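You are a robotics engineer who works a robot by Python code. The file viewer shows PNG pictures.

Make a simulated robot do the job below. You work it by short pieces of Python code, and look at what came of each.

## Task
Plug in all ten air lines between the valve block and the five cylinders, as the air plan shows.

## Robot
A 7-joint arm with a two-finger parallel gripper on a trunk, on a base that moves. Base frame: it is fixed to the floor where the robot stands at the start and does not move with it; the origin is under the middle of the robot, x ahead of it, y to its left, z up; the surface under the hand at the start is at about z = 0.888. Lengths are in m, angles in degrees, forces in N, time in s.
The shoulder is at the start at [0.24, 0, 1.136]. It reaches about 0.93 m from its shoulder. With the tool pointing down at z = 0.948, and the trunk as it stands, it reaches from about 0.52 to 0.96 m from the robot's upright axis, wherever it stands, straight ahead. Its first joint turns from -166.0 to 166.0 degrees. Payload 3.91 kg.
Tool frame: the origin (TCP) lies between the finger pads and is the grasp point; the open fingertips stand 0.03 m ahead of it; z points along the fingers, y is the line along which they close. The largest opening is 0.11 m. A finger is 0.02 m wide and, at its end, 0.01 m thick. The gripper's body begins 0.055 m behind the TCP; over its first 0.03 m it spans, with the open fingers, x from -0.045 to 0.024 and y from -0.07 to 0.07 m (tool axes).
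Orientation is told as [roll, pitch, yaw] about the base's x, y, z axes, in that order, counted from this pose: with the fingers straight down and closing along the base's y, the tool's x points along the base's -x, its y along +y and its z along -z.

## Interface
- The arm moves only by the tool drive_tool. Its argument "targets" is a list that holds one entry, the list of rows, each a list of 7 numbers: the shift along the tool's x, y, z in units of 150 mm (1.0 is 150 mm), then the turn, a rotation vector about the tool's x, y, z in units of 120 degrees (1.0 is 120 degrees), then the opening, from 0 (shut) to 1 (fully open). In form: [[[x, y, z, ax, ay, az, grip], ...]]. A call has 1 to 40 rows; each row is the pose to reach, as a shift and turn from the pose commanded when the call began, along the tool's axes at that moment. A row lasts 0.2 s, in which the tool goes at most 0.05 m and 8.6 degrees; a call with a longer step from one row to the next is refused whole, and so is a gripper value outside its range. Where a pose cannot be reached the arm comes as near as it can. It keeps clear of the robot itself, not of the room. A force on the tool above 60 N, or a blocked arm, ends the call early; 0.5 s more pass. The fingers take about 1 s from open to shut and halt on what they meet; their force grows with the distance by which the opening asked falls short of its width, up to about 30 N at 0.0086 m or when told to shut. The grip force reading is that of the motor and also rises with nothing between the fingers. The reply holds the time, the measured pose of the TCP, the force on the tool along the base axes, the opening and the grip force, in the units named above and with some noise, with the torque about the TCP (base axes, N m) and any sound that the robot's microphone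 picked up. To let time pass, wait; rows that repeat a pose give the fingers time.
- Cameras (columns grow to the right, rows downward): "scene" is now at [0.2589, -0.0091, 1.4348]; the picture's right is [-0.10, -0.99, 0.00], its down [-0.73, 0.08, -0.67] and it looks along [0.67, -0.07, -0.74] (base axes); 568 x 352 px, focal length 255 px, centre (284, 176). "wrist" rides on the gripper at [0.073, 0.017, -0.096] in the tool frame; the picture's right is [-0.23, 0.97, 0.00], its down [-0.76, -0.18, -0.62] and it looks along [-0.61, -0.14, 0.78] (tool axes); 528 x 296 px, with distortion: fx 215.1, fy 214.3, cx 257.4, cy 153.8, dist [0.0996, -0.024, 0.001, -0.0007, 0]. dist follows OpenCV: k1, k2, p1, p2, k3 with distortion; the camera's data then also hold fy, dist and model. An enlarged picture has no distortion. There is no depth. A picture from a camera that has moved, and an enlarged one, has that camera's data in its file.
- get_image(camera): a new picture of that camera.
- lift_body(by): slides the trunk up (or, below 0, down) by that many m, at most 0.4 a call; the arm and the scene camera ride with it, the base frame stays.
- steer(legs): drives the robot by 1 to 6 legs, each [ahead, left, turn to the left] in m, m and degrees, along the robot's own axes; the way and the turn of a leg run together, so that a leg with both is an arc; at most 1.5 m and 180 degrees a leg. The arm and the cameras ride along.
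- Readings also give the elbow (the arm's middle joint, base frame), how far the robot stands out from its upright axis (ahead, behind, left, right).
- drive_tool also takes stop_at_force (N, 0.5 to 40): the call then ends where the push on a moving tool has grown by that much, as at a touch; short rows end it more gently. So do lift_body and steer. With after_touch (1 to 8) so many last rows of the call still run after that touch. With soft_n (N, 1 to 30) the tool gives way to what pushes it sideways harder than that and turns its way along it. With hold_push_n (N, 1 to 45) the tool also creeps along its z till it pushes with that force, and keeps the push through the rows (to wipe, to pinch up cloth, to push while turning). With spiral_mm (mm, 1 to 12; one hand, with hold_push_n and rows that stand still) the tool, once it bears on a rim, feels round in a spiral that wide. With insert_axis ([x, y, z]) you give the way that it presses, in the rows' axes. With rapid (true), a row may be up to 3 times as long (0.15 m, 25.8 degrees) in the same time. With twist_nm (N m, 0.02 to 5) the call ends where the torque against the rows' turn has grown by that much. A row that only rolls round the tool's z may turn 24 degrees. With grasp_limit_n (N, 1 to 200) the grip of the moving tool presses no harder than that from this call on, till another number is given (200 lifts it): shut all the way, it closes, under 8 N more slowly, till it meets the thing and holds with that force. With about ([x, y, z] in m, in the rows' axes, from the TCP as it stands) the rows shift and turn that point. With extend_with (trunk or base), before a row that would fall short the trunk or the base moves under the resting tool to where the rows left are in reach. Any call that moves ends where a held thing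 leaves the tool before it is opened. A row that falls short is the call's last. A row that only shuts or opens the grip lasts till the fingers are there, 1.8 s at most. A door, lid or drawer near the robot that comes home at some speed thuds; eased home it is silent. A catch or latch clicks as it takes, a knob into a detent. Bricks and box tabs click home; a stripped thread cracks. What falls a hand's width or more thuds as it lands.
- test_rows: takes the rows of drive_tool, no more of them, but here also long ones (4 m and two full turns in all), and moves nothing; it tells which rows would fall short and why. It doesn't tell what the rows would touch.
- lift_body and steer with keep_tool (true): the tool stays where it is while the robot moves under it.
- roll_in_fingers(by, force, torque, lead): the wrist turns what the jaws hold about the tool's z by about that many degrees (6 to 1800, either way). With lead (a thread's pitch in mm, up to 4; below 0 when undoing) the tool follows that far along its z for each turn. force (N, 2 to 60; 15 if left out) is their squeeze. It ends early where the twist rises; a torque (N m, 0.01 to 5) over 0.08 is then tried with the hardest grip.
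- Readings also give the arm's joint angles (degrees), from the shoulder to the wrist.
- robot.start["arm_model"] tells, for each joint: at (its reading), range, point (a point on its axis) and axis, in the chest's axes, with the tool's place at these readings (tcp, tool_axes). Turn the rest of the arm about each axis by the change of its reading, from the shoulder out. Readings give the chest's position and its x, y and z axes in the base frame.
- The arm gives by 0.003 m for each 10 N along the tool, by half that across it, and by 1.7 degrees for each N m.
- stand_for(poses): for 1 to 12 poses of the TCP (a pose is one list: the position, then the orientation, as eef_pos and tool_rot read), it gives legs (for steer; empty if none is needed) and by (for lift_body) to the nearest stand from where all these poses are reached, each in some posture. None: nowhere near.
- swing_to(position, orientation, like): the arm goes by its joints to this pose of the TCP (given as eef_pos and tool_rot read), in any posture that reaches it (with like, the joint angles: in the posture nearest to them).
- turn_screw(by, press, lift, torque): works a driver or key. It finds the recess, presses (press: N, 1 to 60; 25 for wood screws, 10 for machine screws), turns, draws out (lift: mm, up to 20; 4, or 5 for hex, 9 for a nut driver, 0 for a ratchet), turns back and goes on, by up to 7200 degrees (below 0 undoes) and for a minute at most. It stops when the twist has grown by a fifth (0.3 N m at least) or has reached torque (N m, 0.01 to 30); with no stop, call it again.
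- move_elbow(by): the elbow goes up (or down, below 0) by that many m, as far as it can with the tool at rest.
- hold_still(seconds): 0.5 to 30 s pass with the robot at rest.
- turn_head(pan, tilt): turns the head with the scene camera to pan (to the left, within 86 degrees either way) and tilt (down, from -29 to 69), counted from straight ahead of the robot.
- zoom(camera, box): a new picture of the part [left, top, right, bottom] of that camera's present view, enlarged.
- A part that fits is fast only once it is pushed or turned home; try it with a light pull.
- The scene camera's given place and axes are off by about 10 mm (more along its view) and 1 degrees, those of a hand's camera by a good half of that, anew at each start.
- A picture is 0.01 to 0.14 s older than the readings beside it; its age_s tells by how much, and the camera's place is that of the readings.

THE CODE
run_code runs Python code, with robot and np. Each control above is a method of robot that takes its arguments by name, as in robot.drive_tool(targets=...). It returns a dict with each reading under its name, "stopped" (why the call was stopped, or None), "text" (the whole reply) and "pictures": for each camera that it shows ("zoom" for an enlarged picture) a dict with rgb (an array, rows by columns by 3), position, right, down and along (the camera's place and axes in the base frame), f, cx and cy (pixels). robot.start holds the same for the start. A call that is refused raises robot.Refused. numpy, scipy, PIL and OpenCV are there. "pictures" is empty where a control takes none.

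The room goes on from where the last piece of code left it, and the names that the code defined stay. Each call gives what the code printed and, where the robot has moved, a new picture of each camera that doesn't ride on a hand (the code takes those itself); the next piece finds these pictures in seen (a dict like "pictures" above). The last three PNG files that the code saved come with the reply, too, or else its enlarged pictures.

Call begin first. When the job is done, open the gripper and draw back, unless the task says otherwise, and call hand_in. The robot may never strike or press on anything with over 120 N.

Request:
begin()

```text
The code runs in /workdir/runs/start0.
time: 0.0
eef_pos: [0.6192, 0.1721, 1.1759]
tool_rot: [0.0, -0.1, 0.0]
force: [0.4, 0.7, -0.8]
torque: [0.01, -0.02, -0.01]
opening: 0.1103
gripper_force: 0.1
joint angles: [33.9, 109.0, -65.5, 107.3, -63.7, 106.1, -98.7]
elbow: [0.5325, -0.1595, 1.2677]
trunk travel left (down, up): [-0.651, 0.032]
robot x, y, heading: [0.0, 0.0032, 0.1]
stands out: [0.664, 0.34, 0.34, 0.34]
chest position: [0.1398, 0.0002, 1.1359]
chest axes: [[1.0, 0.0, 0.0], [0.0, 1.0, 0.0], [0.0, 0.0, 1.0]]
head pan, tilt: [-5.9, 47.6]
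at 0 s; pictures: scene
```

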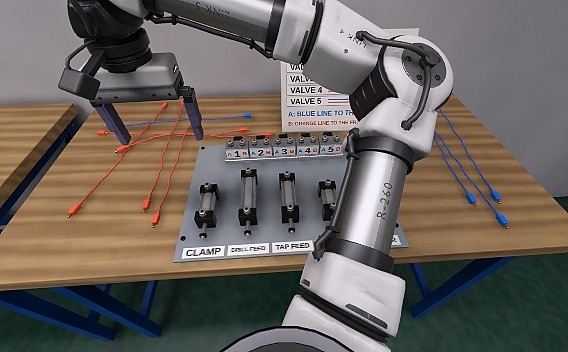

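```python
import numpy as np, cv2, json
from PIL import Image
print({k:(v if k!='pictures' else None) for k,v in robot.start.items()})
r=robot.get_image(camera='wrist')
p=r['pictures']['wrist']
print({k:v for k,v in p.items() if k!='rgb'})
Image.fromarray(p['rgb']).resize((1056,592),Image.LANCZOS).save('w.png')
```

```text
{'stopped': None, 'text': 'time: 0.0\neef_pos: [0.6192, 0.1721, 1.1759]\ntool_rot: [0.0, -0.1, 0.0]\nforce: [0.4, 0.7, -0.8]\ntorque: [0.01, -0.02, -0.01]\nopening: 0.1103\ngripper_force: 0.1\njoint angles: [33.9, 109.0, -65.5, 107.3, -63.7, 106.1, -98.7]\nelbow: [0.5325, -0.1595, 1.2677]\ntrunk travel left (down, up): [-0.651, 0.032]\nrobot x, y, heading: [0.0, 0.0032, 0.1]\nstands out: [0.664, 0.34, 0.34, 0.34]\nchest position: [0.1398, 0.0002, 1.1359]\nchest axes: [[1.0, 0.0, 0.0], [0.0, 1.0, 0.0], [0.0, 0.0, 1.0]]\nhead pan, tilt: [-5.9, 47.6]', 'time': 0.0, 'eef_pos': [0.6192, 0.1721, 1.1759], 'tool_rot': [0.0, -0.1, 0.0], 'force': [0.4, 0.7, -0.8], 'torque': [0.01, -0.02, -0.01], 'opening': 0.1103, 'gripper_force': 0.1, 'joint angles': [33.9, 109.0, -65.5, 107.3, -63.7, 106.1, -98.7], 'elbow': [0.5325, -0.1595, 1.2677], 'trunk travel left (down, up)': [-0.651, 0.032], 'robot x, y, heading': [0.0, 0.0032, 0.1], 'stands out': [0.664, 0.34, 0.34, 0.34], 'chest position': [0.1398, 0.0002, 1.1359], 'chest axes': [[1.0, 0.0, 0.0], [0.0, 1.0, 0.0], [0.0, 0.0, 1.0]], 'head pan, tilt': [-5.9, 47.6], 'pictures': None, 'arm_model': {'at': [33.92, 108.96, -65.46, 107.32, -63.66, 106.14, -98.67], 'range': [[-164.0, 164.0], [-66.0, 124.0], [-147.0, 147.0], [2.0, 147.0], [-164.0, 164.0], [-115.0, 115.0], [-172.0, 172.0]], 'point': [[0.1, 0.0, 0.1], [0.1, 0.0, 0.0], [0.1848, -0.057, 0.0351], [0.3965, -0.1607, 0.1308], [0.4437, -0.0604, 0.178], [0.4789, 0.1721,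 0.2461], [0.479, 0.1721, 0.1761]], 'axis': [[0.0, 0.0, -1.0], [-0.5581, -0.8298, 0.0], [0.7847, -0.5278, 0.325], [-0.4771, -0.1796, 0.8603], [0.1441, 0.9496, 0.2782], [-0.9886, 0.1503, -0.001], [0.0011, 0.0001, -1.0]], 'slides': [False, False, False, False, False, False, False], 'tcp': [0.4792, 0.1721, 0.0411], 'tool_axes': [[-1.0, -0.0005, -0.0011], [-0.0005, 1.0, 0.0001], [0.0011, 0.0001, -1.0]]}}
{'position': array([0.5461, 0.1897, 1.2721]), 'right': array([0.228 , 0.9737, 0.0016]), 'down': array([ 0.7613, -0.1793,  0.623 ]), 'along': array([ 0.6069, -0.1408, -0.7822]), 'f': 215.1, 'cx': 257.4, 'cy': 153.8, 'fy': 214.3, 'dist': array([ 0.0996, -0.024 ,  0.001 , -0.0007,  0.    ]), 'model': 'radial', 'age_s': 0.127}
at 0 s; pictures: w.png
```

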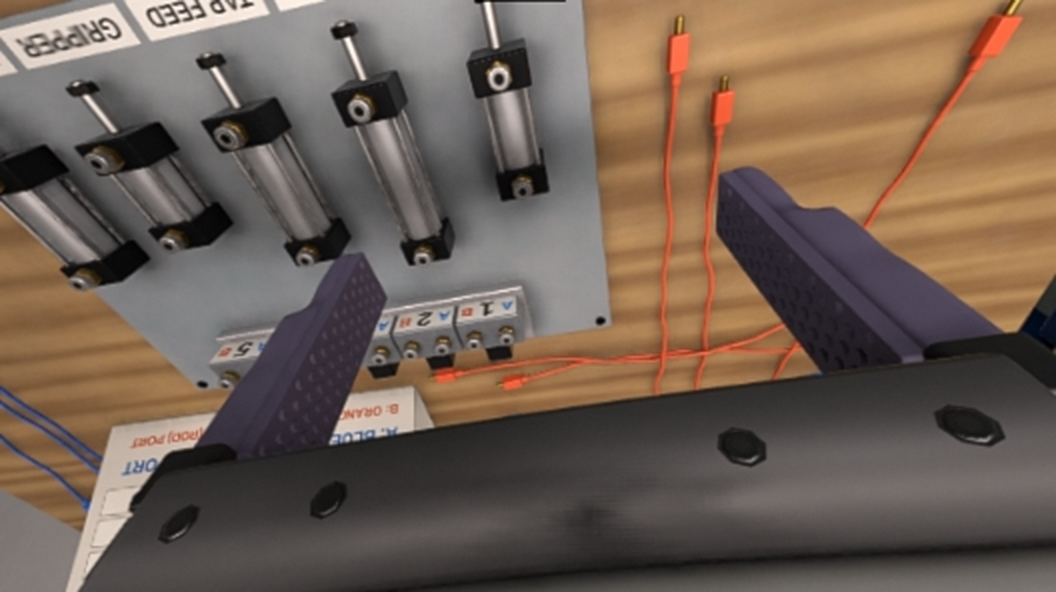

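```python
from scipy.spatial.transform import Rotation as Rot
import time
R0=np.diag([-1.,1,-1])
def rpy2R(rpy): return Rot.from_euler('xyz',rpy,degrees=True).as_matrix()@R0
def R2rpy(R): return Rot.from_matrix(R@R0.T).as_euler('xyz',degrees=True)
S={'last':robot.start,'grip':1.0}
def upd(r):
    if 'eef_pos' in r: S['last']=r
    return r
def brief(r):
    print('t',r.get('time'),'pos',r.get('eef_pos'),'rot',r.get('tool_rot'),'F',r.get('force'),'T',r.get('torque'),'open',r.get('opening'),'gf',r.get('gripper_force'),'stop',r.get('stopped'))
def save(p,name,scale=1):
    im=Image.fromarray(p['rgb'] if isinstance(p,dict) else p)
    if scale!=1: im=im.resize((int(im.width*scale),int(im.height*scale)),Image.LANCZOS)
    im.save(name)
def pic(cam):
    r=robot.get_image(camera=cam); return r['pictures'][cam]
def zoom(cam,box):
    r=robot.zoom(camera=cam,box=[int(b) for b in box]); return r['pictures']['zoom']
r=upd(robot.move_elbow(by=-0.3)); print(r['text'])
```

```text
time: 0.9
eef_pos: [0.6191, 0.1721, 1.1762]
tool_rot: [0.1, -0.1, 0.0]
force: [0.3, 0.1, -0.7]
torque: [0.02, -0.01, -0.01]
opening: 0.1103
gripper_force: 0.1
joint angles: [29.6, 101.1, -59.7, 107.1, -68.9, 114.6, -94.8]
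elbow: [0.5593, -0.144, 1.2178]
out of reach, approached as far as the arm can: row 1
trunk travel left (down, up): [-0.651, 0.032]
robot x, y, heading: [0.0, 0.0032, 0.1]
stands out: [0.664, 0.34, 0.34, 0.34]
chest position: [0.1401, 0.0008, 1.1332]
chest axes: [[1.0, 0.0, 0.0], [0.0, 1.0, 0.0], [0.0, 0.0, 1.0]]
head pan, tilt: [-5.9, 47.6]
at 1 s; pictures: scene
```

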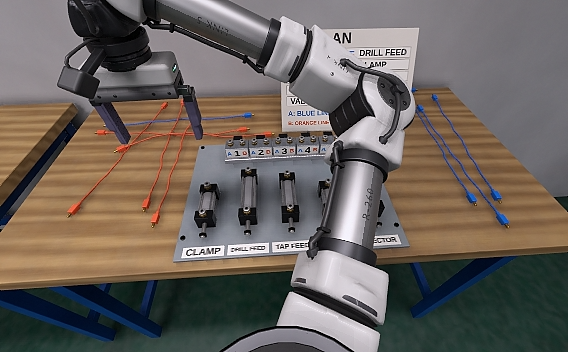

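```python
AM=robot.start['arm_model']
def fk(q,chest=None,allpts=False):
    T=np.eye(4); pts=[]
    for i in range(7):
        a=np.array(AM['axis'][i]);a/=np.linalg.norm(a);p=np.array(AM['point'][i])
        pts.append((T@np.r_[p,1])[:3])
        R=Rot.from_rotvec(a*np.radians(q[i]-AM['at'][i])).as_matrix()
        Ti=np.eye(4);Ti[:3,:3]=R;Ti[:3,3]=p-R@p
        T=T@Ti
    pos=(T@np.r_[AM['tcp'],1])[:3]; R=T[:3,:3]@np.array(AM['tool_axes']).T
    c=np.array(S['last']['chest position'] if chest is None else chest)
    if allpts: return pos+c,R,np.array(pts)+c
    return pos+c,R
print(fk(S['last']['joint angles']))
S['p']=np.array(S['last']['eef_pos']);S['R']=rpy2R([0,-0.1,0])
def cur():
    return np.array(S['last']['eef_pos']),rpy2R(S['last']['tool_rot'])
def sync():
    S['p'],S['R']=cur()
def mkrow(p0,Ra,p,R,g):
    d=Ra.T@(p-p0)/0.15
    rv=Rot.from_matrix(Ra.T@R).as_rotvec(degrees=True)/120
    return [float(x) for x in np.r_[d,rv,g]]
def path_rows(wps,step=0.04,astep=7.5,g=None):
    # wps: list of (p,R,grip)
    p0,Ra=S['p'],S['R']; out=[]; pp,RR=p0,Ra
    for (p,R,gg) in wps:
        p=np.array(p,float)
        rv=Rot.from_matrix(RR.T@R).as_rotvec()
        n=max(1,int(np.ceil(max(np.linalg.norm(p-pp)/step,np.degrees(np.linalg.norm(rv))/astep)-1e-9)))
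        for i in range(1,n+1):
            t=i/n
            out.append((pp+(p-pp)*t,RR@Rot.from_rotvec(rv*t).as_matrix(),gg))
        pp,RR=p,R
    return out
def run_poses(poses,quiet=False,**kw):
    r=None
    for k in range(0,len(poses),40):
        ch=poses[k:k+40]
        rows=[mkrow(S['p'],S['R'],p,R,g) for p,R,g in ch]
        r=upd(robot.drive_tool(targets=[rows],**kw))
        S['grip']=ch[-1][2]
        odd=r['stopped'] or 'out of reach' in r['text'] or any(k_ in kw for k_ in('soft_n','hold_push_n'))
        if odd:
            sync()
            if not quiet: print('NOTE:',r['stopped'],[l for l in r['text'].split('\n') if l.split(':')[0] not in ('time','eef_pos','tool_rot','force','torque','opening','gripper_force','joint angles','elbow','trunk travel left (down, up)','robot x, y, heading','stands out','chest position','chest axes','head pan, tilt')])
            break
        S['p'],S['R']=ch[-1][0],ch[-1][1]
    return r
def move(p=None,R=None,g=None,step=0.04,astep=7.5,hold=0,quiet=False,**kw):
    p=S['p'] if p is None else np.array(p,float); R=S['R'] if R is None else R; g=S['grip'] if g is None else g
    if np.array(R).shape==(3,): R=rpy2R(R)
    poses=path_rows([(p,R,g)],step,astep); poses+= [poses[-1]]*hold
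    r=run_poses(poses,quiet=quiet,**kw)
    if not quiet: brief(r)
    return r
def test(p,R):
    if np.array(R).shape==(3,): R=rpy2R(R)
    r=robot.test_rows(targets=[[mkrow(S['p'],S['R'],np.array(p,float),R,S['grip'])]]); return r['text']
print(test([0.45,0.55,1.15],[0,0,45]))
r=move([0.45,0.55,1.15],[0,0,45]); print(r['joint angles'],r['elbow'])
```

```text
(array([0.61956786, 0.17254404, 1.17660615]), array([[-9.99997005e-01,  1.00258753e-03,  2.53871620e-03],
       [ 1.00276646e-03,  9.99999621e-01,  1.11755519e-04],
       [-2.53855318e-03,  1.14851063e-04, -9.99997381e-01]]))
every row is in reach
t 3.6 pos [0.4503, 0.549, 1.1485] rot [-0.1, 0.5, 45.4] F [0.8, 0.4, 0.6] T [-0.02, -0.02, 0.0] open 0.1103 gf 0.0 stop None
[-31.8, 109.1, -81.6, 70.2, -74.0, 104.2, -119.9] [0.5084, 0.2092, 1.2584]
at 4 s; pictures: scene
```

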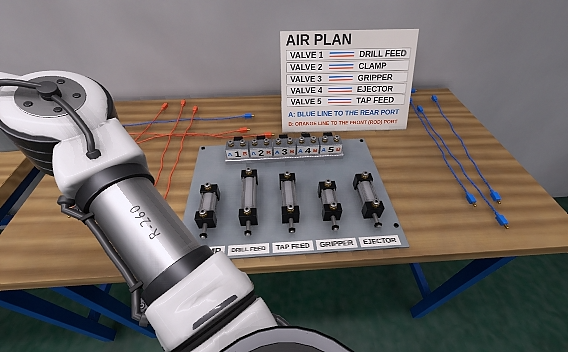

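```python
z1=zoom('scene',[270,20,430,140]); save(z1,'a.png')
z2=zoom('scene',[215,120,355,180]); save(z2,'b.png')
z3=zoom('scene',[170,130,420,270]); save(z3,'c.png')
print({k:v for k,v in z1.items() if k!='rgb'},z1['rgb'].shape,z2['rgb'].shape,z3['rgb'].shape)
```

```text
{'position': array([ 0.2589, -0.0091,  1.4354]), 'right': array([-0.1025, -0.9947,  0.    ]), 'down': array([-0.7341,  0.0756, -0.6749]), 'along': array([ 0.6713, -0.0692, -0.738 ]), 'f': 747.2, 'cx': 90.4, 'cy': 457.6, 'age_s': 0.13} (352, 568, 3) (352, 568, 3) (352, 568, 3)
at 4 s; pictures: a.png, b.png, c.png
```

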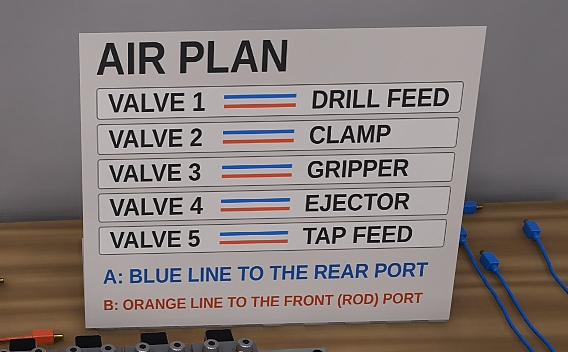

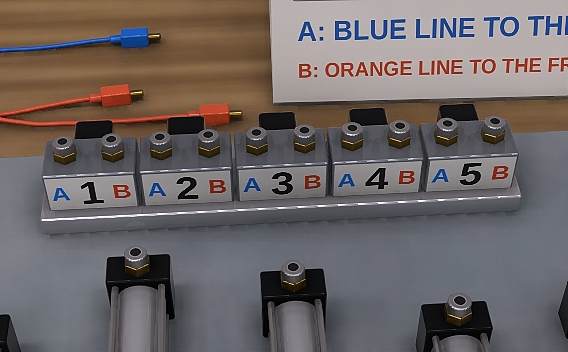

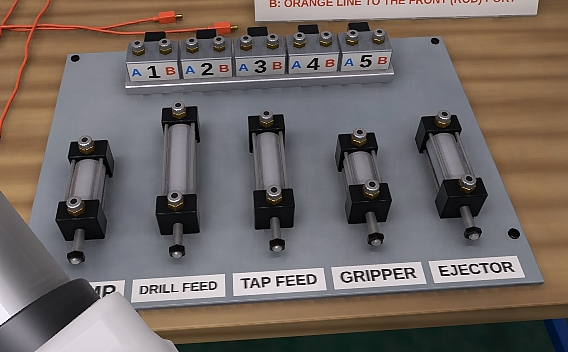

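```python
sc0=pic('scene')
z1=zoom('scene',[380,80,568,240]); save(z1,'a.png',1.5)
z2=zoom('scene',[455,175,535,235]); save(z2,'b.png',1.5)
z3=zoom('scene',[120,85,280,185]); save(z3,'c.png',1.5)
def ray(p,u,v):
    if p.get('dist') is not None and np.any(p.get('dist')):
        K=np.array([[p['f'],0,p['cx']],[0,p.get('fy',p['f']),p['cy']],[0,0,1]])
        x,y=cv2.undistortPoints(np.array([[[u,v]]],float),K,np.array(p['dist']))[0,0]
    else:
        x=(u-p['cx'])/p['f'];y=(v-p['cy'])/p.get('fy',p['f'])
    d=np.array(p['along'])+x*np.array(p['right'])+y*np.array(p['down'])
    return np.array(p['position']),d/np.linalg.norm(d)
def onz(p,u,v,z):
    o,d=ray(p,u,v); return o+d*(z-o[2])/d[2]
for n,(u,v) in dict(bl=(174,262),br=(409,246),tl=(199,146),tr=(363,140),o1=(70,214),o2=(145,208),b1=(505,225),b2=(473,203),card=(282,132),card2=(406,129),edge=(284,267),far=(150,99)).items(): print(n,onz(sc0,u,v,0.888).round(3))
```

```text
bl [0.524 0.21  0.888]
br [ 0.507 -0.327  0.888]
tl [0.917 0.202 0.888]
tr [ 0.892 -0.34   0.888]
o1 [0.682 0.499 0.888]
o2 [0.681 0.312 0.888]
b1 [ 0.537 -0.588  0.888]
b2 [ 0.609 -0.55   0.888]
card [ 0.963 -0.075  0.888]
card2 [ 0.935 -0.508  0.888]
edge [ 0.488 -0.033  0.888]
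far [1.23  0.433 0.888]
at 4 s; pictures: a.png, b.png, c.png
```

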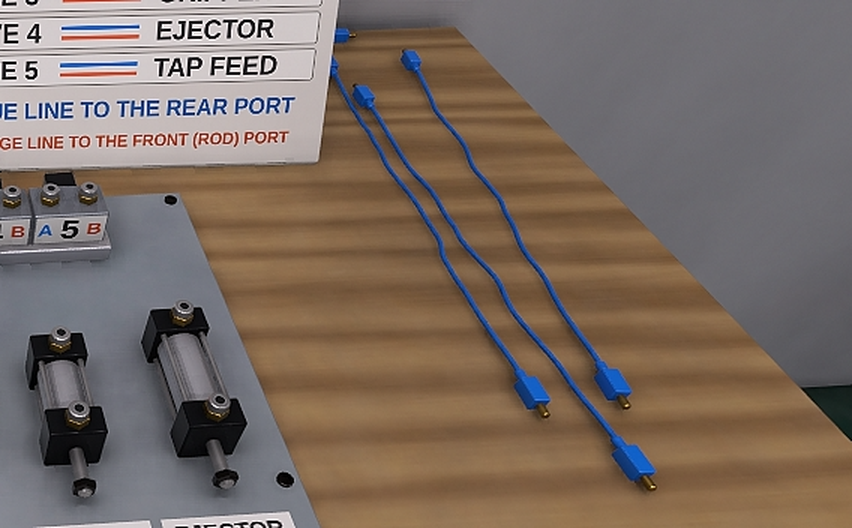

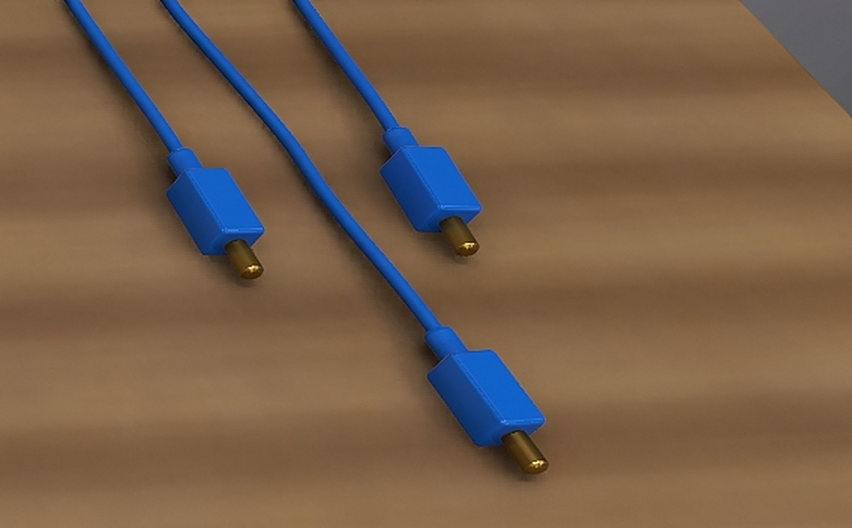

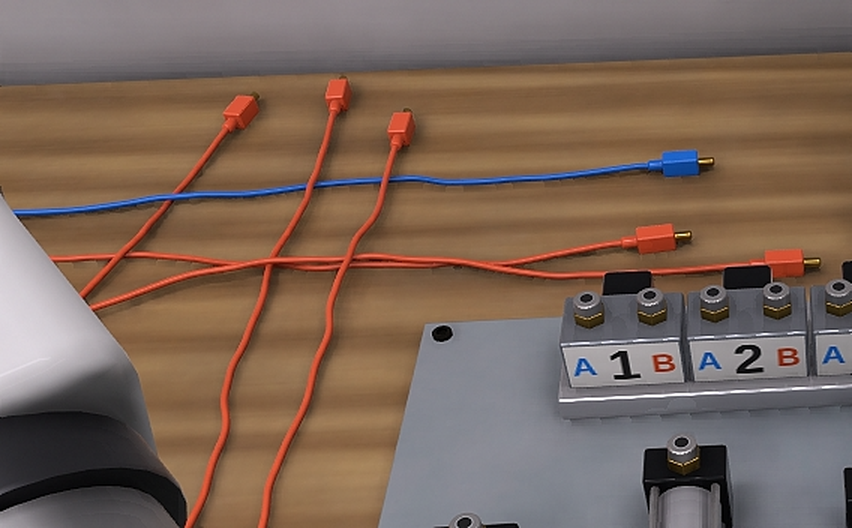

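```python
scB=zoom('scene',[215,120,355,180]); scC=zoom('scene',[170,130,420,270])
r=move([0.62,0.3,1.15],[0,0,20])
r=move([0.74,-0.03,1.12],[0,0,0]); print(r['joint angles'],r['elbow'])
w=pic('wrist'); save(w,'w.png',2)
```

```text
t 5.6 pos [0.6197, 0.3007, 1.1499] rot [0.1, -0.3, 20.2] F [0.1, 0.6, -0.5] T [0.05, -0.03, 0.03] open 0.1103 gf 0.0 stop None
t 7.9 pos [0.7399, -0.0298, 1.1202] rot [0.0, 0.2, 0.1] F [0.7, -0.6, -0.2] T [-0.03, 0.0, 0.01] open 0.1103 gf 0.1 stop None
[53.5, 105.2, -75.4, 95.5, -72.9, 102.7, -134.3] [0.4736, -0.2555, 1.2335]
at 8 s; pictures: scene, w.png
```

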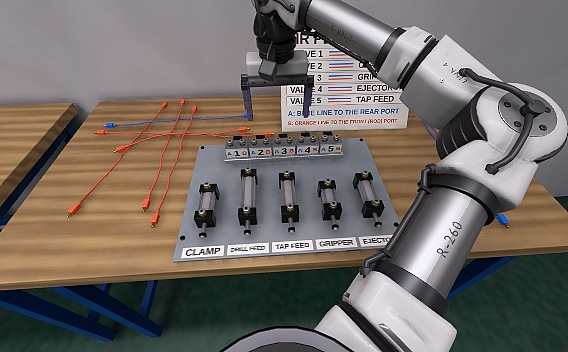

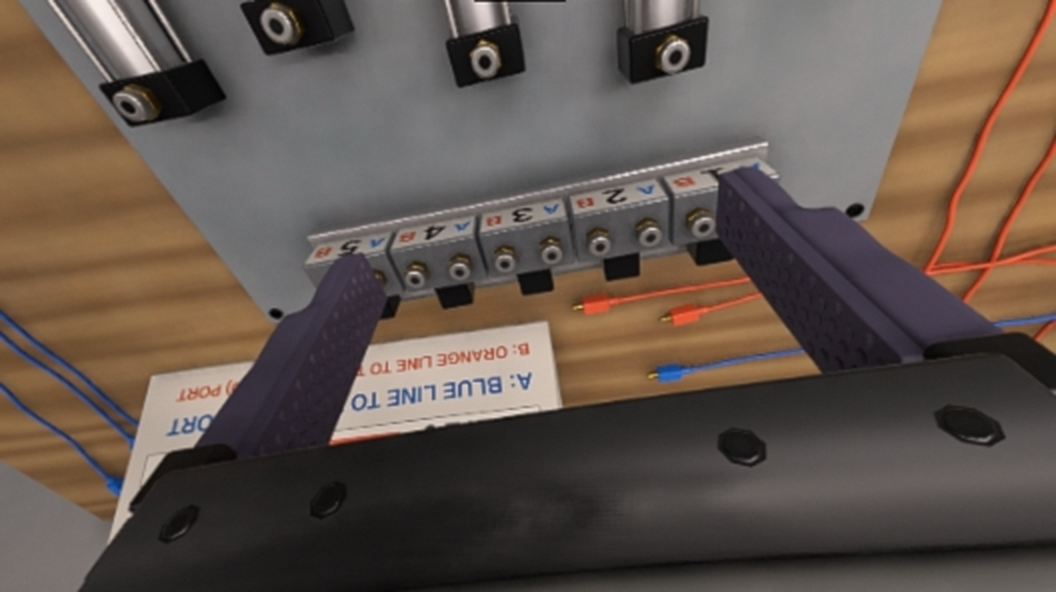

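```python
def tri(rays):
    A=np.zeros((3,3));b=np.zeros(3)
    for o,d in rays:
        M=np.eye(3)-np.outer(d,d);A+=M;b+=M@o
    X=np.linalg.solve(A,b)
    return X,[round(float(np.linalg.norm(np.cross(X-o,d))*1000),2) for o,d in rays]
def proj(p,X):
    X=np.atleast_2d(X)-np.array(p['position'])
    x=X@np.array(p['right']);y=X@np.array(p['down']);z=X@np.array(p['along'])
    x=x/z;y=y/z
    if p.get('dist') is not None and np.any(p.get('dist')):
        k1,k2,p1,p2,k3=p['dist'];r2=x*x+y*y;c=1+k1*r2+k2*r2**2+k3*r2**3
        x,y=x*c+2*p1*x*y+p2*(r2+2*x*x),y*c+p1*(r2+2*y*y)+2*p2*x*y
    return np.c_[p['f']*x+p['cx'],p.get('fy',p['f'])*y+p['cy']]
pairs={'1B':((111,140),(701,224)),'2A':((160,137),(650,235)),'2B':((208,136),(600,243)),'3A':((256,133),(552,252)),'4B':((399,127),(415,276))}
for k,(a,b) in pairs.items(): print(k,tri([ray(scB,*a),ray(w,b[0]/2,b[1]/2)]))
pairs={'c2r':((178,106),(674,55)),'c3r':((266,115),(484,62)),'c4r':((358,133),(277,24)),'c5r':((443,114),(129,104))}
for k,(a,b) in pairs.items(): print(k,tri([ray(scC,*a),ray(w,b[0]/2,b[1]/2)]))
z=zoom('wrist',[200,5,288,55]); save(z,'a.png',1.5); print({k:v for k,v in z.items() if k!='rgb'},z['rgb'].shape)
z=zoom('wrist',[240,100,328,150]); save(z,'b.png',1.5)
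z=zoom('scene',[55,90,275,230]); save(z,'c.png',2); scL=z
```

```text
1B (array([0.79386129, 0.05302646, 1.00247117]), [7.2, 7.2])
2A (array([0.7938498 , 0.02409539, 1.00264503]), [9.97, 9.97])
2B (array([ 0.79736265, -0.00457019,  0.99653524]), [12.23, 12.23])
3A (array([ 0.80469043, -0.03484172,  0.98750532]), [14.19, 14.19])
4B (array([ 0.83442892, -0.14182802,  0.94895891]), [16.08, 16.08])
c2r (array([0.71903218, 0.04407265, 0.97074603]), [9.69, 9.69])
c3r (array([ 0.7056081 , -0.05034526,  0.95342436]), [12.84, 12.84])
c4r (array([ 0.67185957, -0.15177963,  0.9421513 ]), [13.09, 13.09])
c5r (array([ 0.69255673, -0.26011241,  0.93533273]), [13.15, 13.15])
{'position': array([ 0.6682, -0.012 ,  1.2147]), 'right': array([ 0.2239,  0.9746, -0.0015]), 'down': array([ 0.7648, -0.1748,  0.6201]), 'along': array([ 0.6042, -0.1399, -0.7845]), 'f': 1320.1, 'cx': 343.3, 'cy': 886.8, 'age_s': 0.12} (296, 528, 3)
at 8 s; pictures: a.png, b.png, c.png
```

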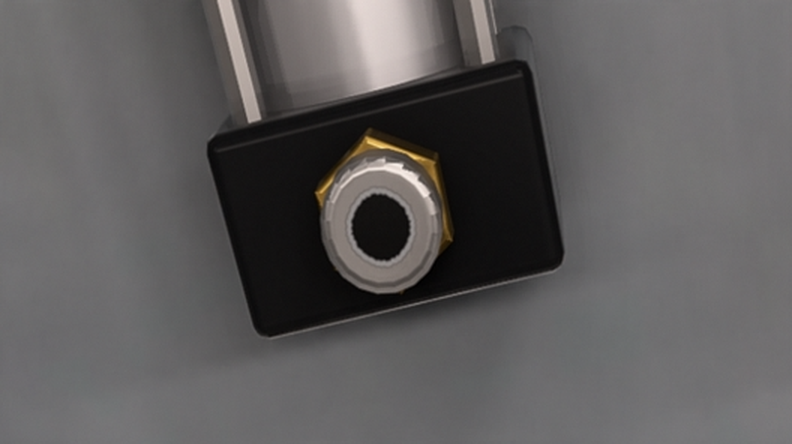

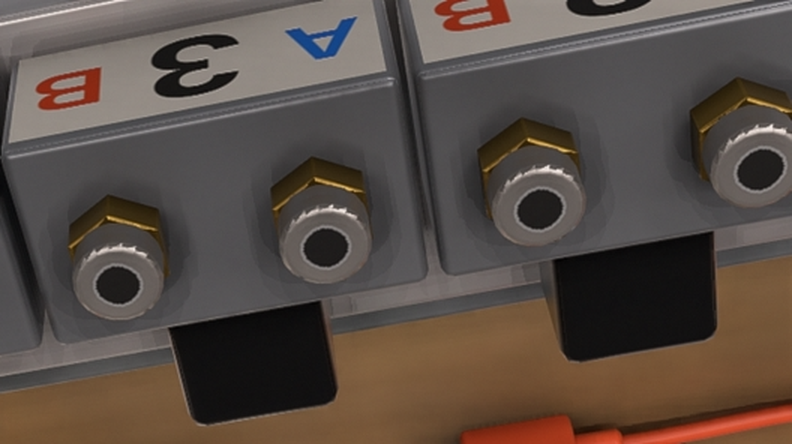

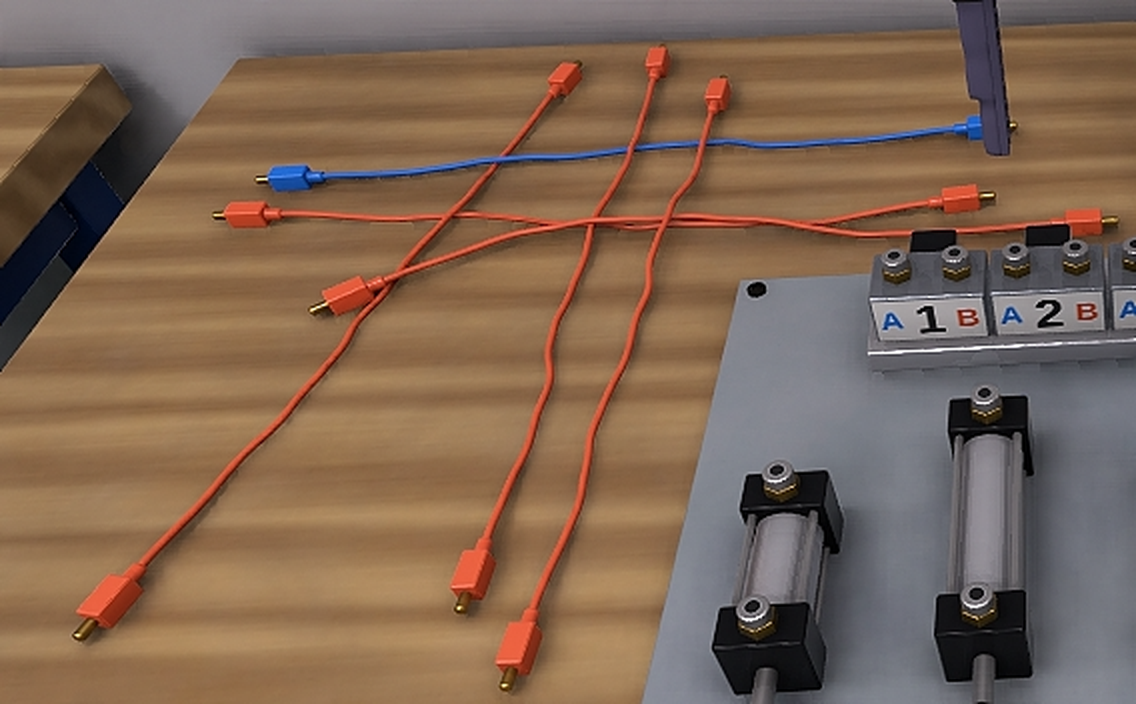

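```python
from scipy import ndimage as ndi
def holes(img,amin=40,amax=9000):
    g=cv2.GaussianBlur(img.astype(np.float32).mean(2),(0,0),0.8)
    out=[]
    for th in (45,60,75):
        lab,n=ndi.label(g<th)
        for i,sl in enumerate(ndi.find_objects(lab)):
            m=(lab[sl]==i+1); a=m.sum()
            if a<amin or a>amax: continue
            if sl[0].start==0 or sl[1].start==0 or sl[0].stop==g.shape[0] or sl[1].stop==g.shape[1]: continue
            ys,xs=np.nonzero(m); ys=ys+sl[0].start; xs=xs+sl[1].start
            c=np.array([xs.mean(),ys.mean()]); C=np.cov(np.c_[xs,ys].T); ev,V=np.linalg.eigh(C)
            if ev[0]<=0: continue
            fill=a/(4*np.pi*np.sqrt(ev[0]*ev[1]))
            if fill<0.975 or ev[0]/ev[1]<0.08: continue
            t=np.linspace(0,2*np.pi,32,endpoint=False); E=(V*2*np.sqrt(ev))@np.array([np.cos(t),np.sin(t)])
            ring=c[:,None]+1.45*E
            if ring.min()<0 or ring[0].max()>g.shape[1]-1 or ring[1].max()>g.shape[0]-1: continue
            rv=ndi.map_coordinates(g,ring[::-1],order=1)
            col=np.array([ndi.map_coordinates(img[...,k].astype(float),ring[::-1],order=1) for k in range(3)])
            if rv.min()<th+5 or np.abs(col[0]-col[2]).max()>45: continue
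            if any(np.linalg.norm(c-o['c'])<4 for o in out): continue
            out.append(dict(c=c,ax=2*np.sqrt(ev),ring=rv.mean()))
    return out
P={}
wp={'1B':(701,224),'2A':(650,235),'2B':(600,243),'3A':(552,252),'3B':(505,260),'4A':(460,268),'4B':(415,276),'c2r':(674,55),'c3r':(484,62),'c4r':(277,24),'c5r':(129,104)}
for k,b in wp.items():
    P[k]=onz(w,b[0]/2,b[1]/2,0.95 if k[0]!='c' else 0.945); print(k,P[k].round(4))
def zoomat(cam,u,v,k=6):
    W,H=(528,296) if cam=='wrist' else (568,352)
    bw,bh=W/k,H/k
    l=np.clip(u-bw/2,0,W-bw);t=np.clip(v-bh/2,0,H-bh)
    return zoom(cam,[round(l),round(t),round(l+bw),round(t+bh)])
t0=time.time()
z=zoomat('wrist',300,121); print(time.time()-t0,holes(z['rgb']))
print(holes(scB['rgb'],15)); print(len(holes(scC['rgb'],8)))
```

```text
1B [0.8301 0.078  0.95  ]
2A [0.8307 0.0453 0.95  ]
2B [0.8291 0.0116 0.95  ]
3A [ 0.8287 -0.0221  0.95  ]
3B [ 0.8277 -0.0563  0.95  ]
4A [ 0.8271 -0.0899  0.95  ]
4B [ 0.8266 -0.1242  0.95  ]
c2r [0.7274 0.0608 0.945 ]
c3r [ 0.7069 -0.0383  0.945 ]
c4r [ 0.6698 -0.1362  0.945 ]
c5r [ 0.6877 -0.2356  0.945 ]
1.0212337970733643 [{'c': array([412.98188406, 136.03442029]), 'ax': array([11.7324172 , 15.00464069]), 'ring': np.float32(98.4581)}, {'c': array([265.96963947, 162.58064516]), 'ax': array([11.76293611, 14.29207024]), 'ring': np.float32(96.82493)}, {'c': array([123.26388889, 188.14484127]), 'ax': array([11.66098107, 13.79054782]), 'ring': np.float32(97.77106)}]
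[{'c': array([351.73076923, 127.42307692]), 'ax': array([2.1108282 , 3.99227385]), 'ring': np.float32(97.89086)}, {'c': array([134.88372093, 251.65116279]), 'ax': array([3.04142881, 4.56756692]), 'ring': np.float32(120.99716)}, {'c': array([292.69565217, 266.5       ]), 'ax': array([3.20416396, 4.63550674]), 'ring': np.float32(117.022766)}, {'c': array([459.43396226, 300.03773585]), 'ax': array([3.51920489, 4.8670079 ]), 'ring': np.float32(120.17363)}, {'c': array([494.56756757, 120.7027027 ]), 'ax': array([2.87628644, 4.19462086]), 'ring': np.float32(114.265594)}, {'c': array([447.10526316, 122.97368421]), 'ax': array([2.61183616, 4.68986275]), 'ring': np.float32(117.07909)}, {'c': array([399.54054054, 125.18918919]), 'ax': array([2.78648883, 4.33313057]), 'ring': np.float32(116.645935)}, {'c': array([304.   , 129.625]), 'ax': array([2.95912322, 4.39113326]), 'ring': np.float32(114.15843)}, {'c': array([255.925, 131.95 ]), 'ax': array([2.67292733, 4.82531498]), 'ring': np.float32(110.83028)}, {'c': array([159.15, 136.4 ]), 'ax': array([2.87672517, 4.52925997]), 'ring': np.float32(112.248886)}, {'c': array([110.7804878 , 138.65853659]), 'ax': array([2.91262678, 4.57613324]), 'ring': np.float32(114.59276)}, {'c': array([ 62., 141.]), 'ax': array([2.5992517, 4.5849393]), 'ring': np.float32(112.56679)}, {'c': array([207.77083333, 134.22916667]), 'ax': array([3.19120857, 4.89288273]), 'ring': np.float32(111.92852)}]
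7
at 8 s; pictures: 024_zoom.png
```

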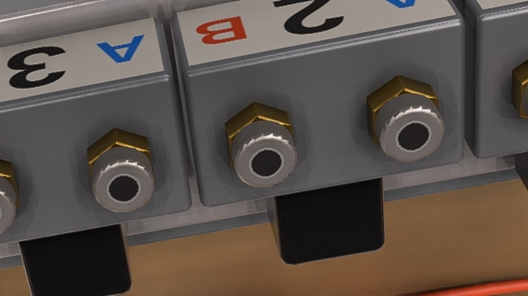

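```python
P['1A']=P['1B']+[0.0007,0.0337,0];P['5A']=P['4B']+[-0.0007,-0.0337,0];P['5B']=P['5A']+[-0.0007,-0.0337,0]
sc={'c1r':(87,141),'c2r':(178,106),'c3r':(266,115),'c4r':(358,133),'c5r':(443,114),'c1f':(73,202),'c2f':(175,196),'c3f':(274,191),'c4f':(371,186),'c5f':(468,180)}
Q={k:onz(scC,*v,0.945) for k,v in sc.items()}
for k in Q: print(k,Q[k].round(4),(P[k]-Q[k]).round(4) if k in P else '')
off=np.mean([P[k]-Q[k] for k in Q if k in P],0)
for k in Q:
    if k not in P: P[k]=Q[k]+off
OBS=[]
def collect(cam='wrist',names=None,k=5,tol=0.014):
    base=pic(cam); W,H=(528,296) if cam=='wrist' else (568,352)
    done=set(); vid=len(set(o['vid'] for o in OBS)); rd=dict(S['last'])
    for n in (names or P):
        if n in done: continue
        if (P[n]-base['position'])@base['along']<0.03: continue
        u,v=proj(base,P[n])[0]
        if not(10<u<W-10 and 6<v<H-6): continue
        if cam=='wrist' and v>225-u*0.09: continue
        z=zoomat(cam,u,v,k)
        for h in holes(z['rgb'],12):
            best=min(P,key=lambda m:np.linalg.norm((onz(z,*h['c'],P[m][2])-P[m])))
            e=np.linalg.norm(onz(z,*h['c'],P[best][2])-P[best])
            if e<tol and best not in done:
                done.add(best); OBS.append(dict(vid=vid,cam=cam,name=best,uv=h['c'],ax=h['ax'],p={a:b for a,b in z.items() if a!='rgb'},rd=rd))
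    print(cam,vid,sorted(done))
    return base
collect()
for p_,r_ in [([0.64,0.06,1.10],[0,0,0]),([0.62,-0.14,1.08],[0,0,-20]),([0.76,-0.12,1.06],[0,10,-30])]:
    r=move(p_,r_,hold=2); print(r['joint angles']); b=collect()
save(b,'w.png',2)
```

```text
c1r [0.6953 0.1385 0.945 ] 
c2r [0.7393 0.0372 0.945 ] [-0.0119  0.0236  0.    ]
c3r [ 0.7143 -0.0642  0.945 ] [-0.0074  0.0259 -0.    ]
c4r [ 0.6761 -0.1643  0.945 ] [-0.0062  0.0281  0.    ]
c5r [ 0.6948 -0.269   0.945 ] [-0.0071  0.0333  0.    ]
c1f [0.6139 0.1448 0.945 ] 
c2f [0.6107 0.0414 0.945 ] 
c3f [ 0.6065 -0.0605  0.945 ] 
c4f [ 0.6024 -0.1618  0.945 ] 
c5f [ 0.5996 -0.2651  0.945 ] 
wrist 0 ['1B', '2A', '2B', '3A', '3B', '4A', '4B', 'c2r', 'c3r', 'c4r', 'c5r']
t 9.2 pos [0.6381, 0.0593, 1.1006] rot [-0.3, 0.0, 0.2] F [0.0, 0.4, -0.2] T [0.03, 0.01, 0.01] open 0.1103 gf 0.1 stop None
[53.2, 106.0, -72.4, 116.5, -67.8, 98.0, -112.9]
wrist 1 ['1A', '1B', '2A', '2B', '3A', '3B', '4A', '4B', 'c1r', 'c2f', 'c2r', 'c3f', 'c3r', 'c4f', 'c4r', 'c5r']
t 11.0 pos [0.6203, -0.1401, 1.0802] rot [0.0, -0.1, -19.8] F [-0.6, -0.3, 0.9] T [-0.01, 0.02, 0.0] open 0.1103 gf 0.1 stop None
[81.8, 103.1, -74.1, 118.0, -70.9, 97.4, -121.0]
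wrist 2 ['2A', '3B', '4A', '4B', '5A', 'c2r', 'c4f', 'c4r', 'c5f', 'c5r']
t 12.6 pos [0.7596, -0.1185, 1.0592] rot [-0.1, 10.2, -29.9] F [1.2, -0.3, -0.6] T [0.0, -0.01, 0.03] open 0.1103 gf 0.0 stop None
[57.1, 102.1, -84.8, 84.2, -69.7, 101.7, -120.5]
wrist 3 ['2A', '2B', '3A', '4A', '4B', '5A', '5B', 'c4r', 'c5r']
at 13 s; pictures: scene, w.png
```

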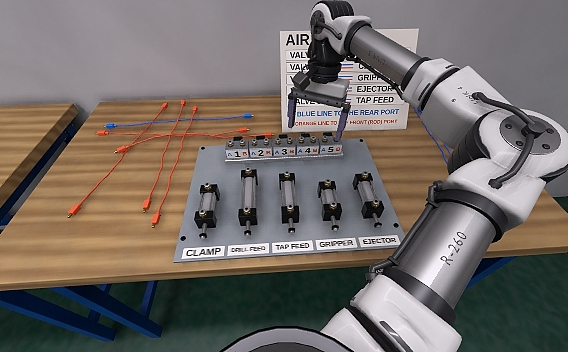

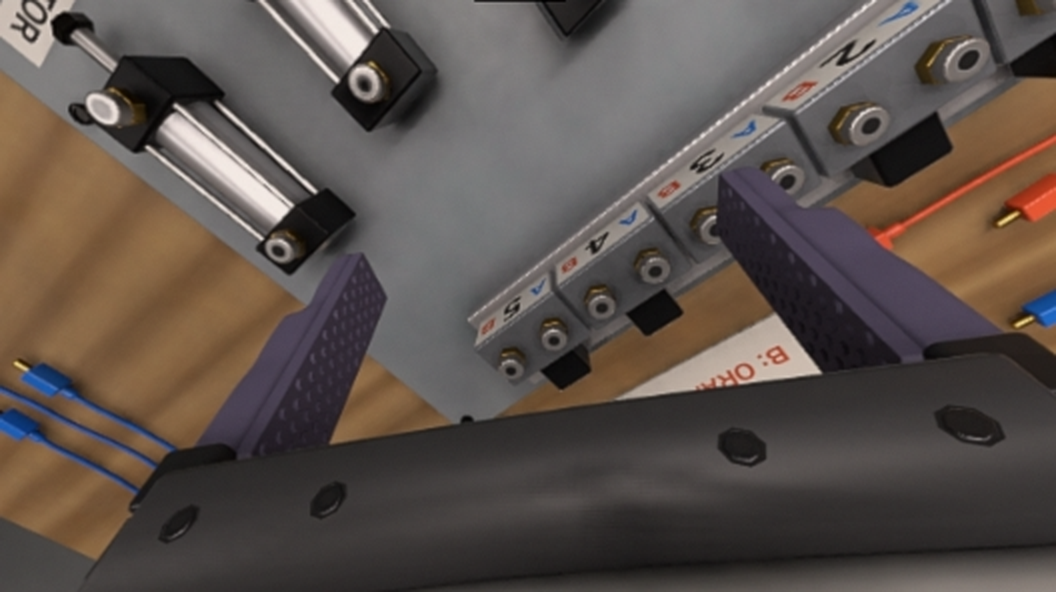

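```python
for p_,r_ in [([0.70,-0.08,1.08],[0,5,-80]),([0.70,0.06,1.07],[0,5,-90]),([0.68,0.08,1.08],[0,15,-140]),([0.68,0.02,1.08],[0,20,-179]),([0.66,-0.15,1.08],[0,20,-179])]:
    t=test(p_,r_)
    if 'every row' not in t: print(t); continue
    r=move(p_,r_,hold=2); print(r['joint angles']); b=collect()
save(b,'w.png',2)
```

```text
t 14.4 pos [0.7006, -0.0793, 1.0815] rot [0.1, 4.8, -80.1] F [0.3, -0.2, -0.2] T [0.01, -0.01, 0.01] open 0.1103 gf 0.0 stop None
[67.1, 109.4, -82.6, 104.7, -65.3, 89.5, -60.6]
wrist 4 ['3B', 'c3f', 'c3r', 'c4r', 'c5f', 'c5r']
t 15.8 pos [0.6992, 0.0612, 1.072] rot [0.0, 5.0, -89.8] F [1.3, -1.4, -0.6] T [0.01, 0.0, 0.03] open 0.1103 gf 0.1 stop None
[51.6, 109.5, -82.9, 107.8, -66.6, 86.3, -32.8]
wrist 5 ['c2r', 'c3r']
t 17.7 pos [0.679, 0.0809, 1.0803] rot [0.1, 15.1, -140.2] F [-0.8, -0.7, -0.4] T [0.01, -0.02, 0.01] open 0.1103 gf 0.0 stop None
[56.9, 108.8, -77.8, 119.2, -74.3, 77.3, 25.4]
wrist 6 []
t 19.4 pos [0.6794, 0.0204, 1.0803] rot [-0.2, 19.9, -179.1] F [0.0, -0.4, -0.6] T [-0.01, 0.01, -0.01] open 0.1103 gf 0.1 stop None
[63.8, 107.9, -75.8, 125.0, -85.0, 81.7, 63.8]
wrist 6 []
t 21.0 pos [0.659, -0.1484, 1.0792] rot [-0.2, 19.8, -178.9] F [0.3, 0.5, -0.3] T [-0.01, -0.02, -0.02] open 0.1103 gf 0.1 stop None
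[86.9, 100.6, -73.1, 123.2, -83.8, 82.1, 38.0]
wrist 6 []
at 21 s; pictures: scene, w.png
```

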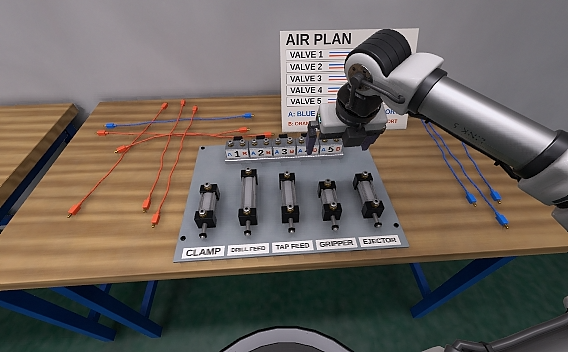

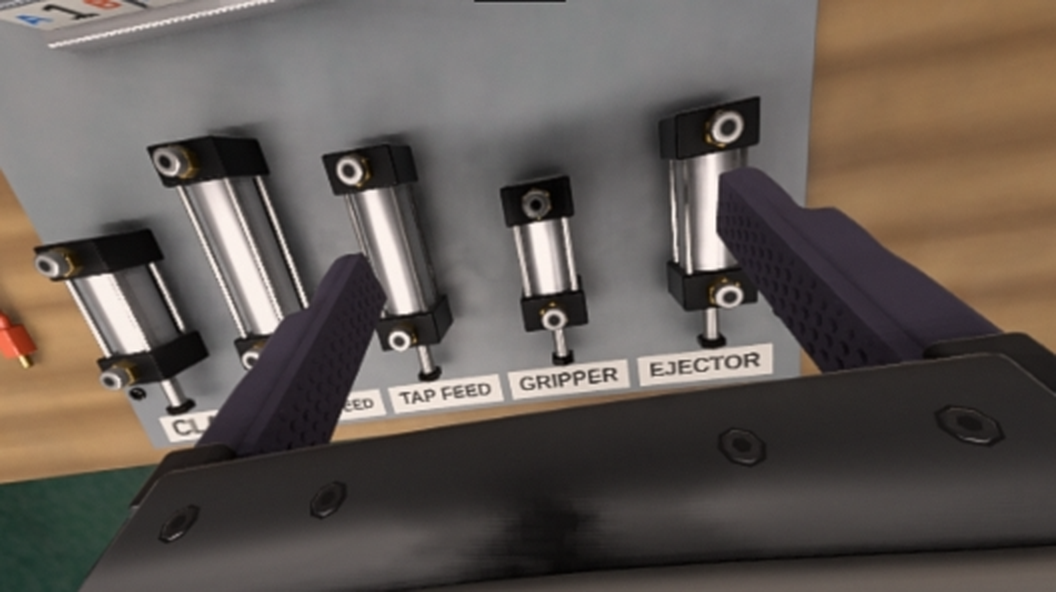

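```python
from scipy.optimize import least_squares
CAL={'wrist':np.zeros(7),'scene':np.zeros(7)}
def corr(p,cam,c=None):
    c=CAL[cam] if c is None else c
    Rc=np.c_[p['right'],p['down'],p['along']]
    U,_,Vt=np.linalg.svd(Rc);Rc=U@Vt
    Rn=Rc@Rot.from_rotvec(c[:3]).as_matrix()
    q=dict(p);q['position']=np.array(p['position'])+Rc@c[3:6]
    q['right'],q['down'],q['along']=Rn.T
    q['f']=p['f']*(1+c[6])
    if 'fy' in p:q['fy']=p['fy']*(1+c[6])
    q['corrected']=True
    return q
def BA(obs,cams=('wrist',),freef=False,verbose=True):
    names=[n for n in P if sum(o['name']==n for o in obs)>=1]
    x0=np.r_[np.concatenate([CAL[c] for c in cams]),np.concatenate([P[n] for n in names])]
    nc=7*len(cams)
    def res(x,pri=True):
        out=[]
        for o in obs:
            i=cams.index(o['cam']); q=corr(o['p'],o['cam'],x[7*i:7*i+7]); X=x[nc+3*names.index(o['name']):][:3]
            e=(proj(q,X)[0]-o['uv'])/q['f']*((X-q['position'])@q['along'])*1000
            out.append(e*(1 if o['cam']=='wrist' else 0.5))
        out=np.concatenate(out)
        if pri:
            pr=[np.r_[x[7*i:7*i+3]/0.05,x[7*i+3:7*i+6]/0.03,x[7*i+6]/(0.05 if freef else 1e-5)] for i in range(len(cams))]
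            out=np.r_[out,np.concatenate(pr),(x[nc:]-x0[nc:])/0.2]
        return out
    s=least_squares(res,x0,loss='soft_l1',f_scale=0.7,x_scale=0.001)
    for i,c in enumerate(cams): CAL[c]=s.x[7*i:7*i+7]; print(c,np.degrees(CAL[c][:3]).round(3),(CAL[c][3:6]*1000).round(2),CAL[c][6].round(4))
    for i,n in enumerate(names): P[n]=s.x[nc+3*i:][:3].copy()
    e=res(s.x,False).reshape(-1,2); print('rms mm',np.sqrt((e**2).mean()))
    if verbose:
        for v in sorted(set(o['vid'] for o in obs)):
            m=np.array([o['vid']==v for o in obs]); print(v,m.sum(),e[m].mean(0).round(2),e[m].std(0).round(2))
        for n in sorted(names): print(n,P[n].round(4),sum(o['name']==n for o in obs))
    return e
e=BA(OBS)
b=corr(pic('wrist'),'wrist'); print(proj(b,P['c3r']))
z=zoomat('wrist',*proj(b,P['c3r'])[0],5); save(z,'a.png'); print(holes(z['rgb']))
```

```text
wrist [-0.15  -0.224 -0.231] [-5.16  1.76  3.15] 0.0
rms mm 0.4625890893147938
0 11 [ 0.18 -0.2 ] [0.27 0.3 ]
1 16 [-0.02  0.12] [0.29 0.2 ]
2 10 [ 0.   -0.22] [0.14 0.99]
3 9 [-0.21  0.08] [0.11 0.19]
4 6 [0.17 0.33] [0.1  0.93]
5 2 [-0.29 -0.58] [0.1  0.02]
1A [0.834  0.1061 0.9527] 1
1B [0.834  0.0718 0.9518] 2
2A [0.833  0.038  0.9525] 4
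2B [0.8325 0.004  0.9526] 3
3A [ 0.8318 -0.0299  0.9528] 3
3B [ 0.8313 -0.0638  0.9527] 4
4A [ 0.8309 -0.0978  0.9527] 4
4B [ 0.8305 -0.1318  0.9527] 4
5A [ 0.8301 -0.1658  0.9526] 2
5B [ 0.8282 -0.1981  0.9552] 1
c1r [0.6882 0.1566 0.9422] 1
c2f [0.6051 0.0572 0.9461] 1
c2r [0.7303 0.0543 0.945 ] 4
c3f [ 0.6036 -0.0435  0.944 ] 2
c3r [ 0.709  -0.0452  0.9451] 4
c4f [ 0.6019 -0.1433  0.9446] 2
c4r [ 0.6725 -0.1446  0.9441] 5
c5f [ 0.5958 -0.2335  0.957 ] 2
c5r [ 0.691  -0.2455  0.9439] 5
[[172.6653164   83.60027513]]
[{'c': array([266.82571912, 155.25042301]), 'ax': array([12.95098824, 14.69926604]), 'ring': np.float32(195.51947)}]
at 21 s; pictures: a.png
```

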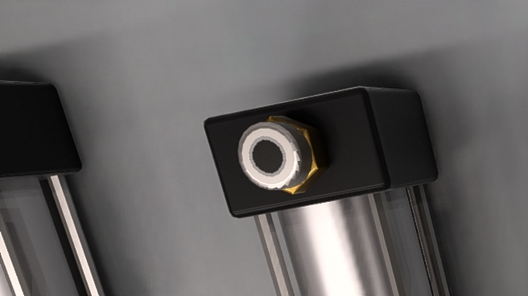

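```python
OBS=[o for o in OBS if o['name']!='c5f']
P['c5f']=np.array([0.6,-0.2445,0.944]);P['c1f']=np.array([0.6065,0.1565,0.944]);P['5B']=np.array([0.8296,-0.1998,0.9527])
def collect(cam='wrist',names=None,k=5,tol=0.006):
    base=corr(pic(cam),cam); W,H=(528,296) if cam=='wrist' else (568,352)
    done=set(); vid=max(o['vid'] for o in OBS)+1; rd=dict(S['last'])
    for n in (names or P):
        if n in done: continue
        if (P[n]-base['position'])@base['along']<0.03: continue
        u,v=proj(base,P[n])[0]
        if not(10<u<W-10 and 6<v<H-6): continue
        if cam=='wrist' and v>225-u*0.09: continue
        z0=zoomat(cam,u,v,k); z=corr(z0,cam)
        for h in holes(z['rgb'],12):
            best=min(P,key=lambda m:np.linalg.norm((onz(z,*h['c'],P[m][2])-P[m])))
            e=np.linalg.norm(onz(z,*h['c'],P[best][2])-P[best])
            if e<tol and best not in done:
                done.add(best); OBS.append(dict(vid=vid,cam=cam,name=best,uv=h['c'],ax=h['ax'],p={a:b for a,b in z0.items() if a!='rgb'},rd=rd))
    print(cam,vid,sorted(done))
    return base
collect()
# scene first guess
for k_,v in sc.items(): pass
tmp=[dict(vid=99,cam='scene',name=k_,uv=np.array(v,float),p={a:b for a,b in scC.items() if a!='rgb'}) for k_,v in sc.items()]
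tmp+=[dict(vid=99,cam='scene',name=k_,uv=np.array(v,float),p={a:b for a,b in scB.items() if a!='rgb'}) for k_,v in {'1A':(62,141),'3A':(255.9,132),'5B':(494.6,120.7)}.items()]
e=BA(OBS+tmp,('wrist','scene'),verbose=False)
collect('scene',k=6)
for p_,r_ in [([0.68,0.05,1.08],[0,20,-179]),([0.66,0.08,1.06],[0,15,-140]),([0.62,0.05,1.06],[0,5,-80]),([0.62,0.08,1.05],[0,0,-10])]:
    r=move(p_,r_,hold=2); b=collect()
e=BA(OBS,('wrist','scene'))
```

```text
wrist 6 ['c1f', 'c1r', 'c2r', 'c3f', 'c3r', 'c4f', 'c5f', 'c5r']
wrist [-0.021 -0.271 -0.2  ] [-5.36  0.19  5.9 ] -0.0
scene [-1.352 -1.302 -0.683] [-3.23 -6.12 11.25] 0.0
rms mm 0.2999938233518619
scene 7 ['1A', '1B', '2A', '2B', '3A', '3B', '4A', 'c1f', 'c1r', 'c2f', 'c2r', 'c3f', 'c3r', 'c4f', 'c4r', 'c5f', 'c5r']
t 22.9 pos [0.6802, 0.0488, 1.0786] rot [-0.1, 19.8, -178.9] F [0.5, 0.6, 0.7] T [0.02, 0.0, 0.03] open 0.1103 gf 0.2 stop None
wrist 8 ['c1f', 'c2f', 'c2r', 'c3f', 'c3r', 'c4r']
t 24.5 pos [0.6602, 0.0791, 1.0606] rot [0.0, 14.9, -139.7] F [0.4, -0.3, 0.1] T [-0.01, 0.01, 0.01] open 0.1103 gf 0.0 stop None
wrist 9 ['c1f', 'c2f', 'c2r']
t 26.9 pos [0.6195, 0.0499, 1.0597] rot [0.0, 4.8, -79.9] F [0.2, -0.4, 0.7] T [0.0, 0.03, 0.03] open 0.1103 gf 0.0 stop None
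wrist 10 ['2A', '2B', 'c2r', 'c3f', 'c3r']
t 29.4 pos [0.6201, 0.0788, 1.0505] rot [0.0, 0.1, -9.8] F [0.3, 0.2, -0.3] T [-0.02, -0.03, -0.04] open 0.1103 gf 0.0 stop None
wrist 11 ['c1f', 'c2f', 'c2r', 'c3f', 'c3r', 'c4f', 'c4r', 'c5r']
wrist [-0.193 -0.433  0.035] [-5.14  0.25  4.97] -0.0
scene [-0.749 -0.715 -0.504] [-9.18  0.49 14.65] 0.0
rms mm 0.42413318845832915
0 11 [-0.02 -0.24] [0.37 0.31]
1 16 [0.42 0.44] [0.33 0.32]
2 9 [ 0.34 -0.37] [0.13 0.15]
3 9 [-0.44  0.33] [0.22 0.21]
4 5 [0.2  0.31] [0.14 0.22]
5 2 [ 0.77 -0.75] [0.15 0.22]
6 8 [-0.16 -0.29] [0.23 0.24]
7 17 [-0.  0.] [0.08 0.06]
8 6 [-0.16 -0.12] [0.3  0.34]
9 3 [0.09 0.63] [0.07 0.05]
10 5 [-0.29  0.34] [0.27 0.11]
11 8 [-0.67 -0.59] [0.3  0.14]
1A [0.8324 0.1043 0.9524] 2
1B [0.8342 0.0705 0.9499] 3
2A [0.8337 0.0369 0.9502] 6
2B [0.8327 0.003  0.9506] 5
3A [ 0.8311 -0.031   0.9514] 4
3B [ 0.8311 -0.0651  0.9504] 5
4A [ 0.8302 -0.099   0.9508] 5
4B [ 0.8297 -0.1329  0.9507] 4
5A [ 0.8295 -0.1669  0.9505] 2
5B [ 0.8288 -0.2006  0.9498] 1
c1f [0.6082 0.1572 0.9422] 5
c1r [0.6878 0.1551 0.942 ] 3
c2f [0.606  0.0571 0.9423] 5
c2r [0.7311 0.0541 0.942 ] 10
c3f [ 0.6036 -0.0431  0.9426] 7
c3r [ 0.7086 -0.0454  0.9428] 9
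c4f [ 0.6015 -0.1431  0.9429] 5
c4r [ 0.6719 -0.1446  0.9427] 8
c5f [ 0.5991 -0.2429  0.9434] 2
c5r [ 0.6896 -0.2449  0.9427] 8
at 29 s; pictures: scene, 196_zoom.png, 197_zoom.png, 198_zoom.png
```

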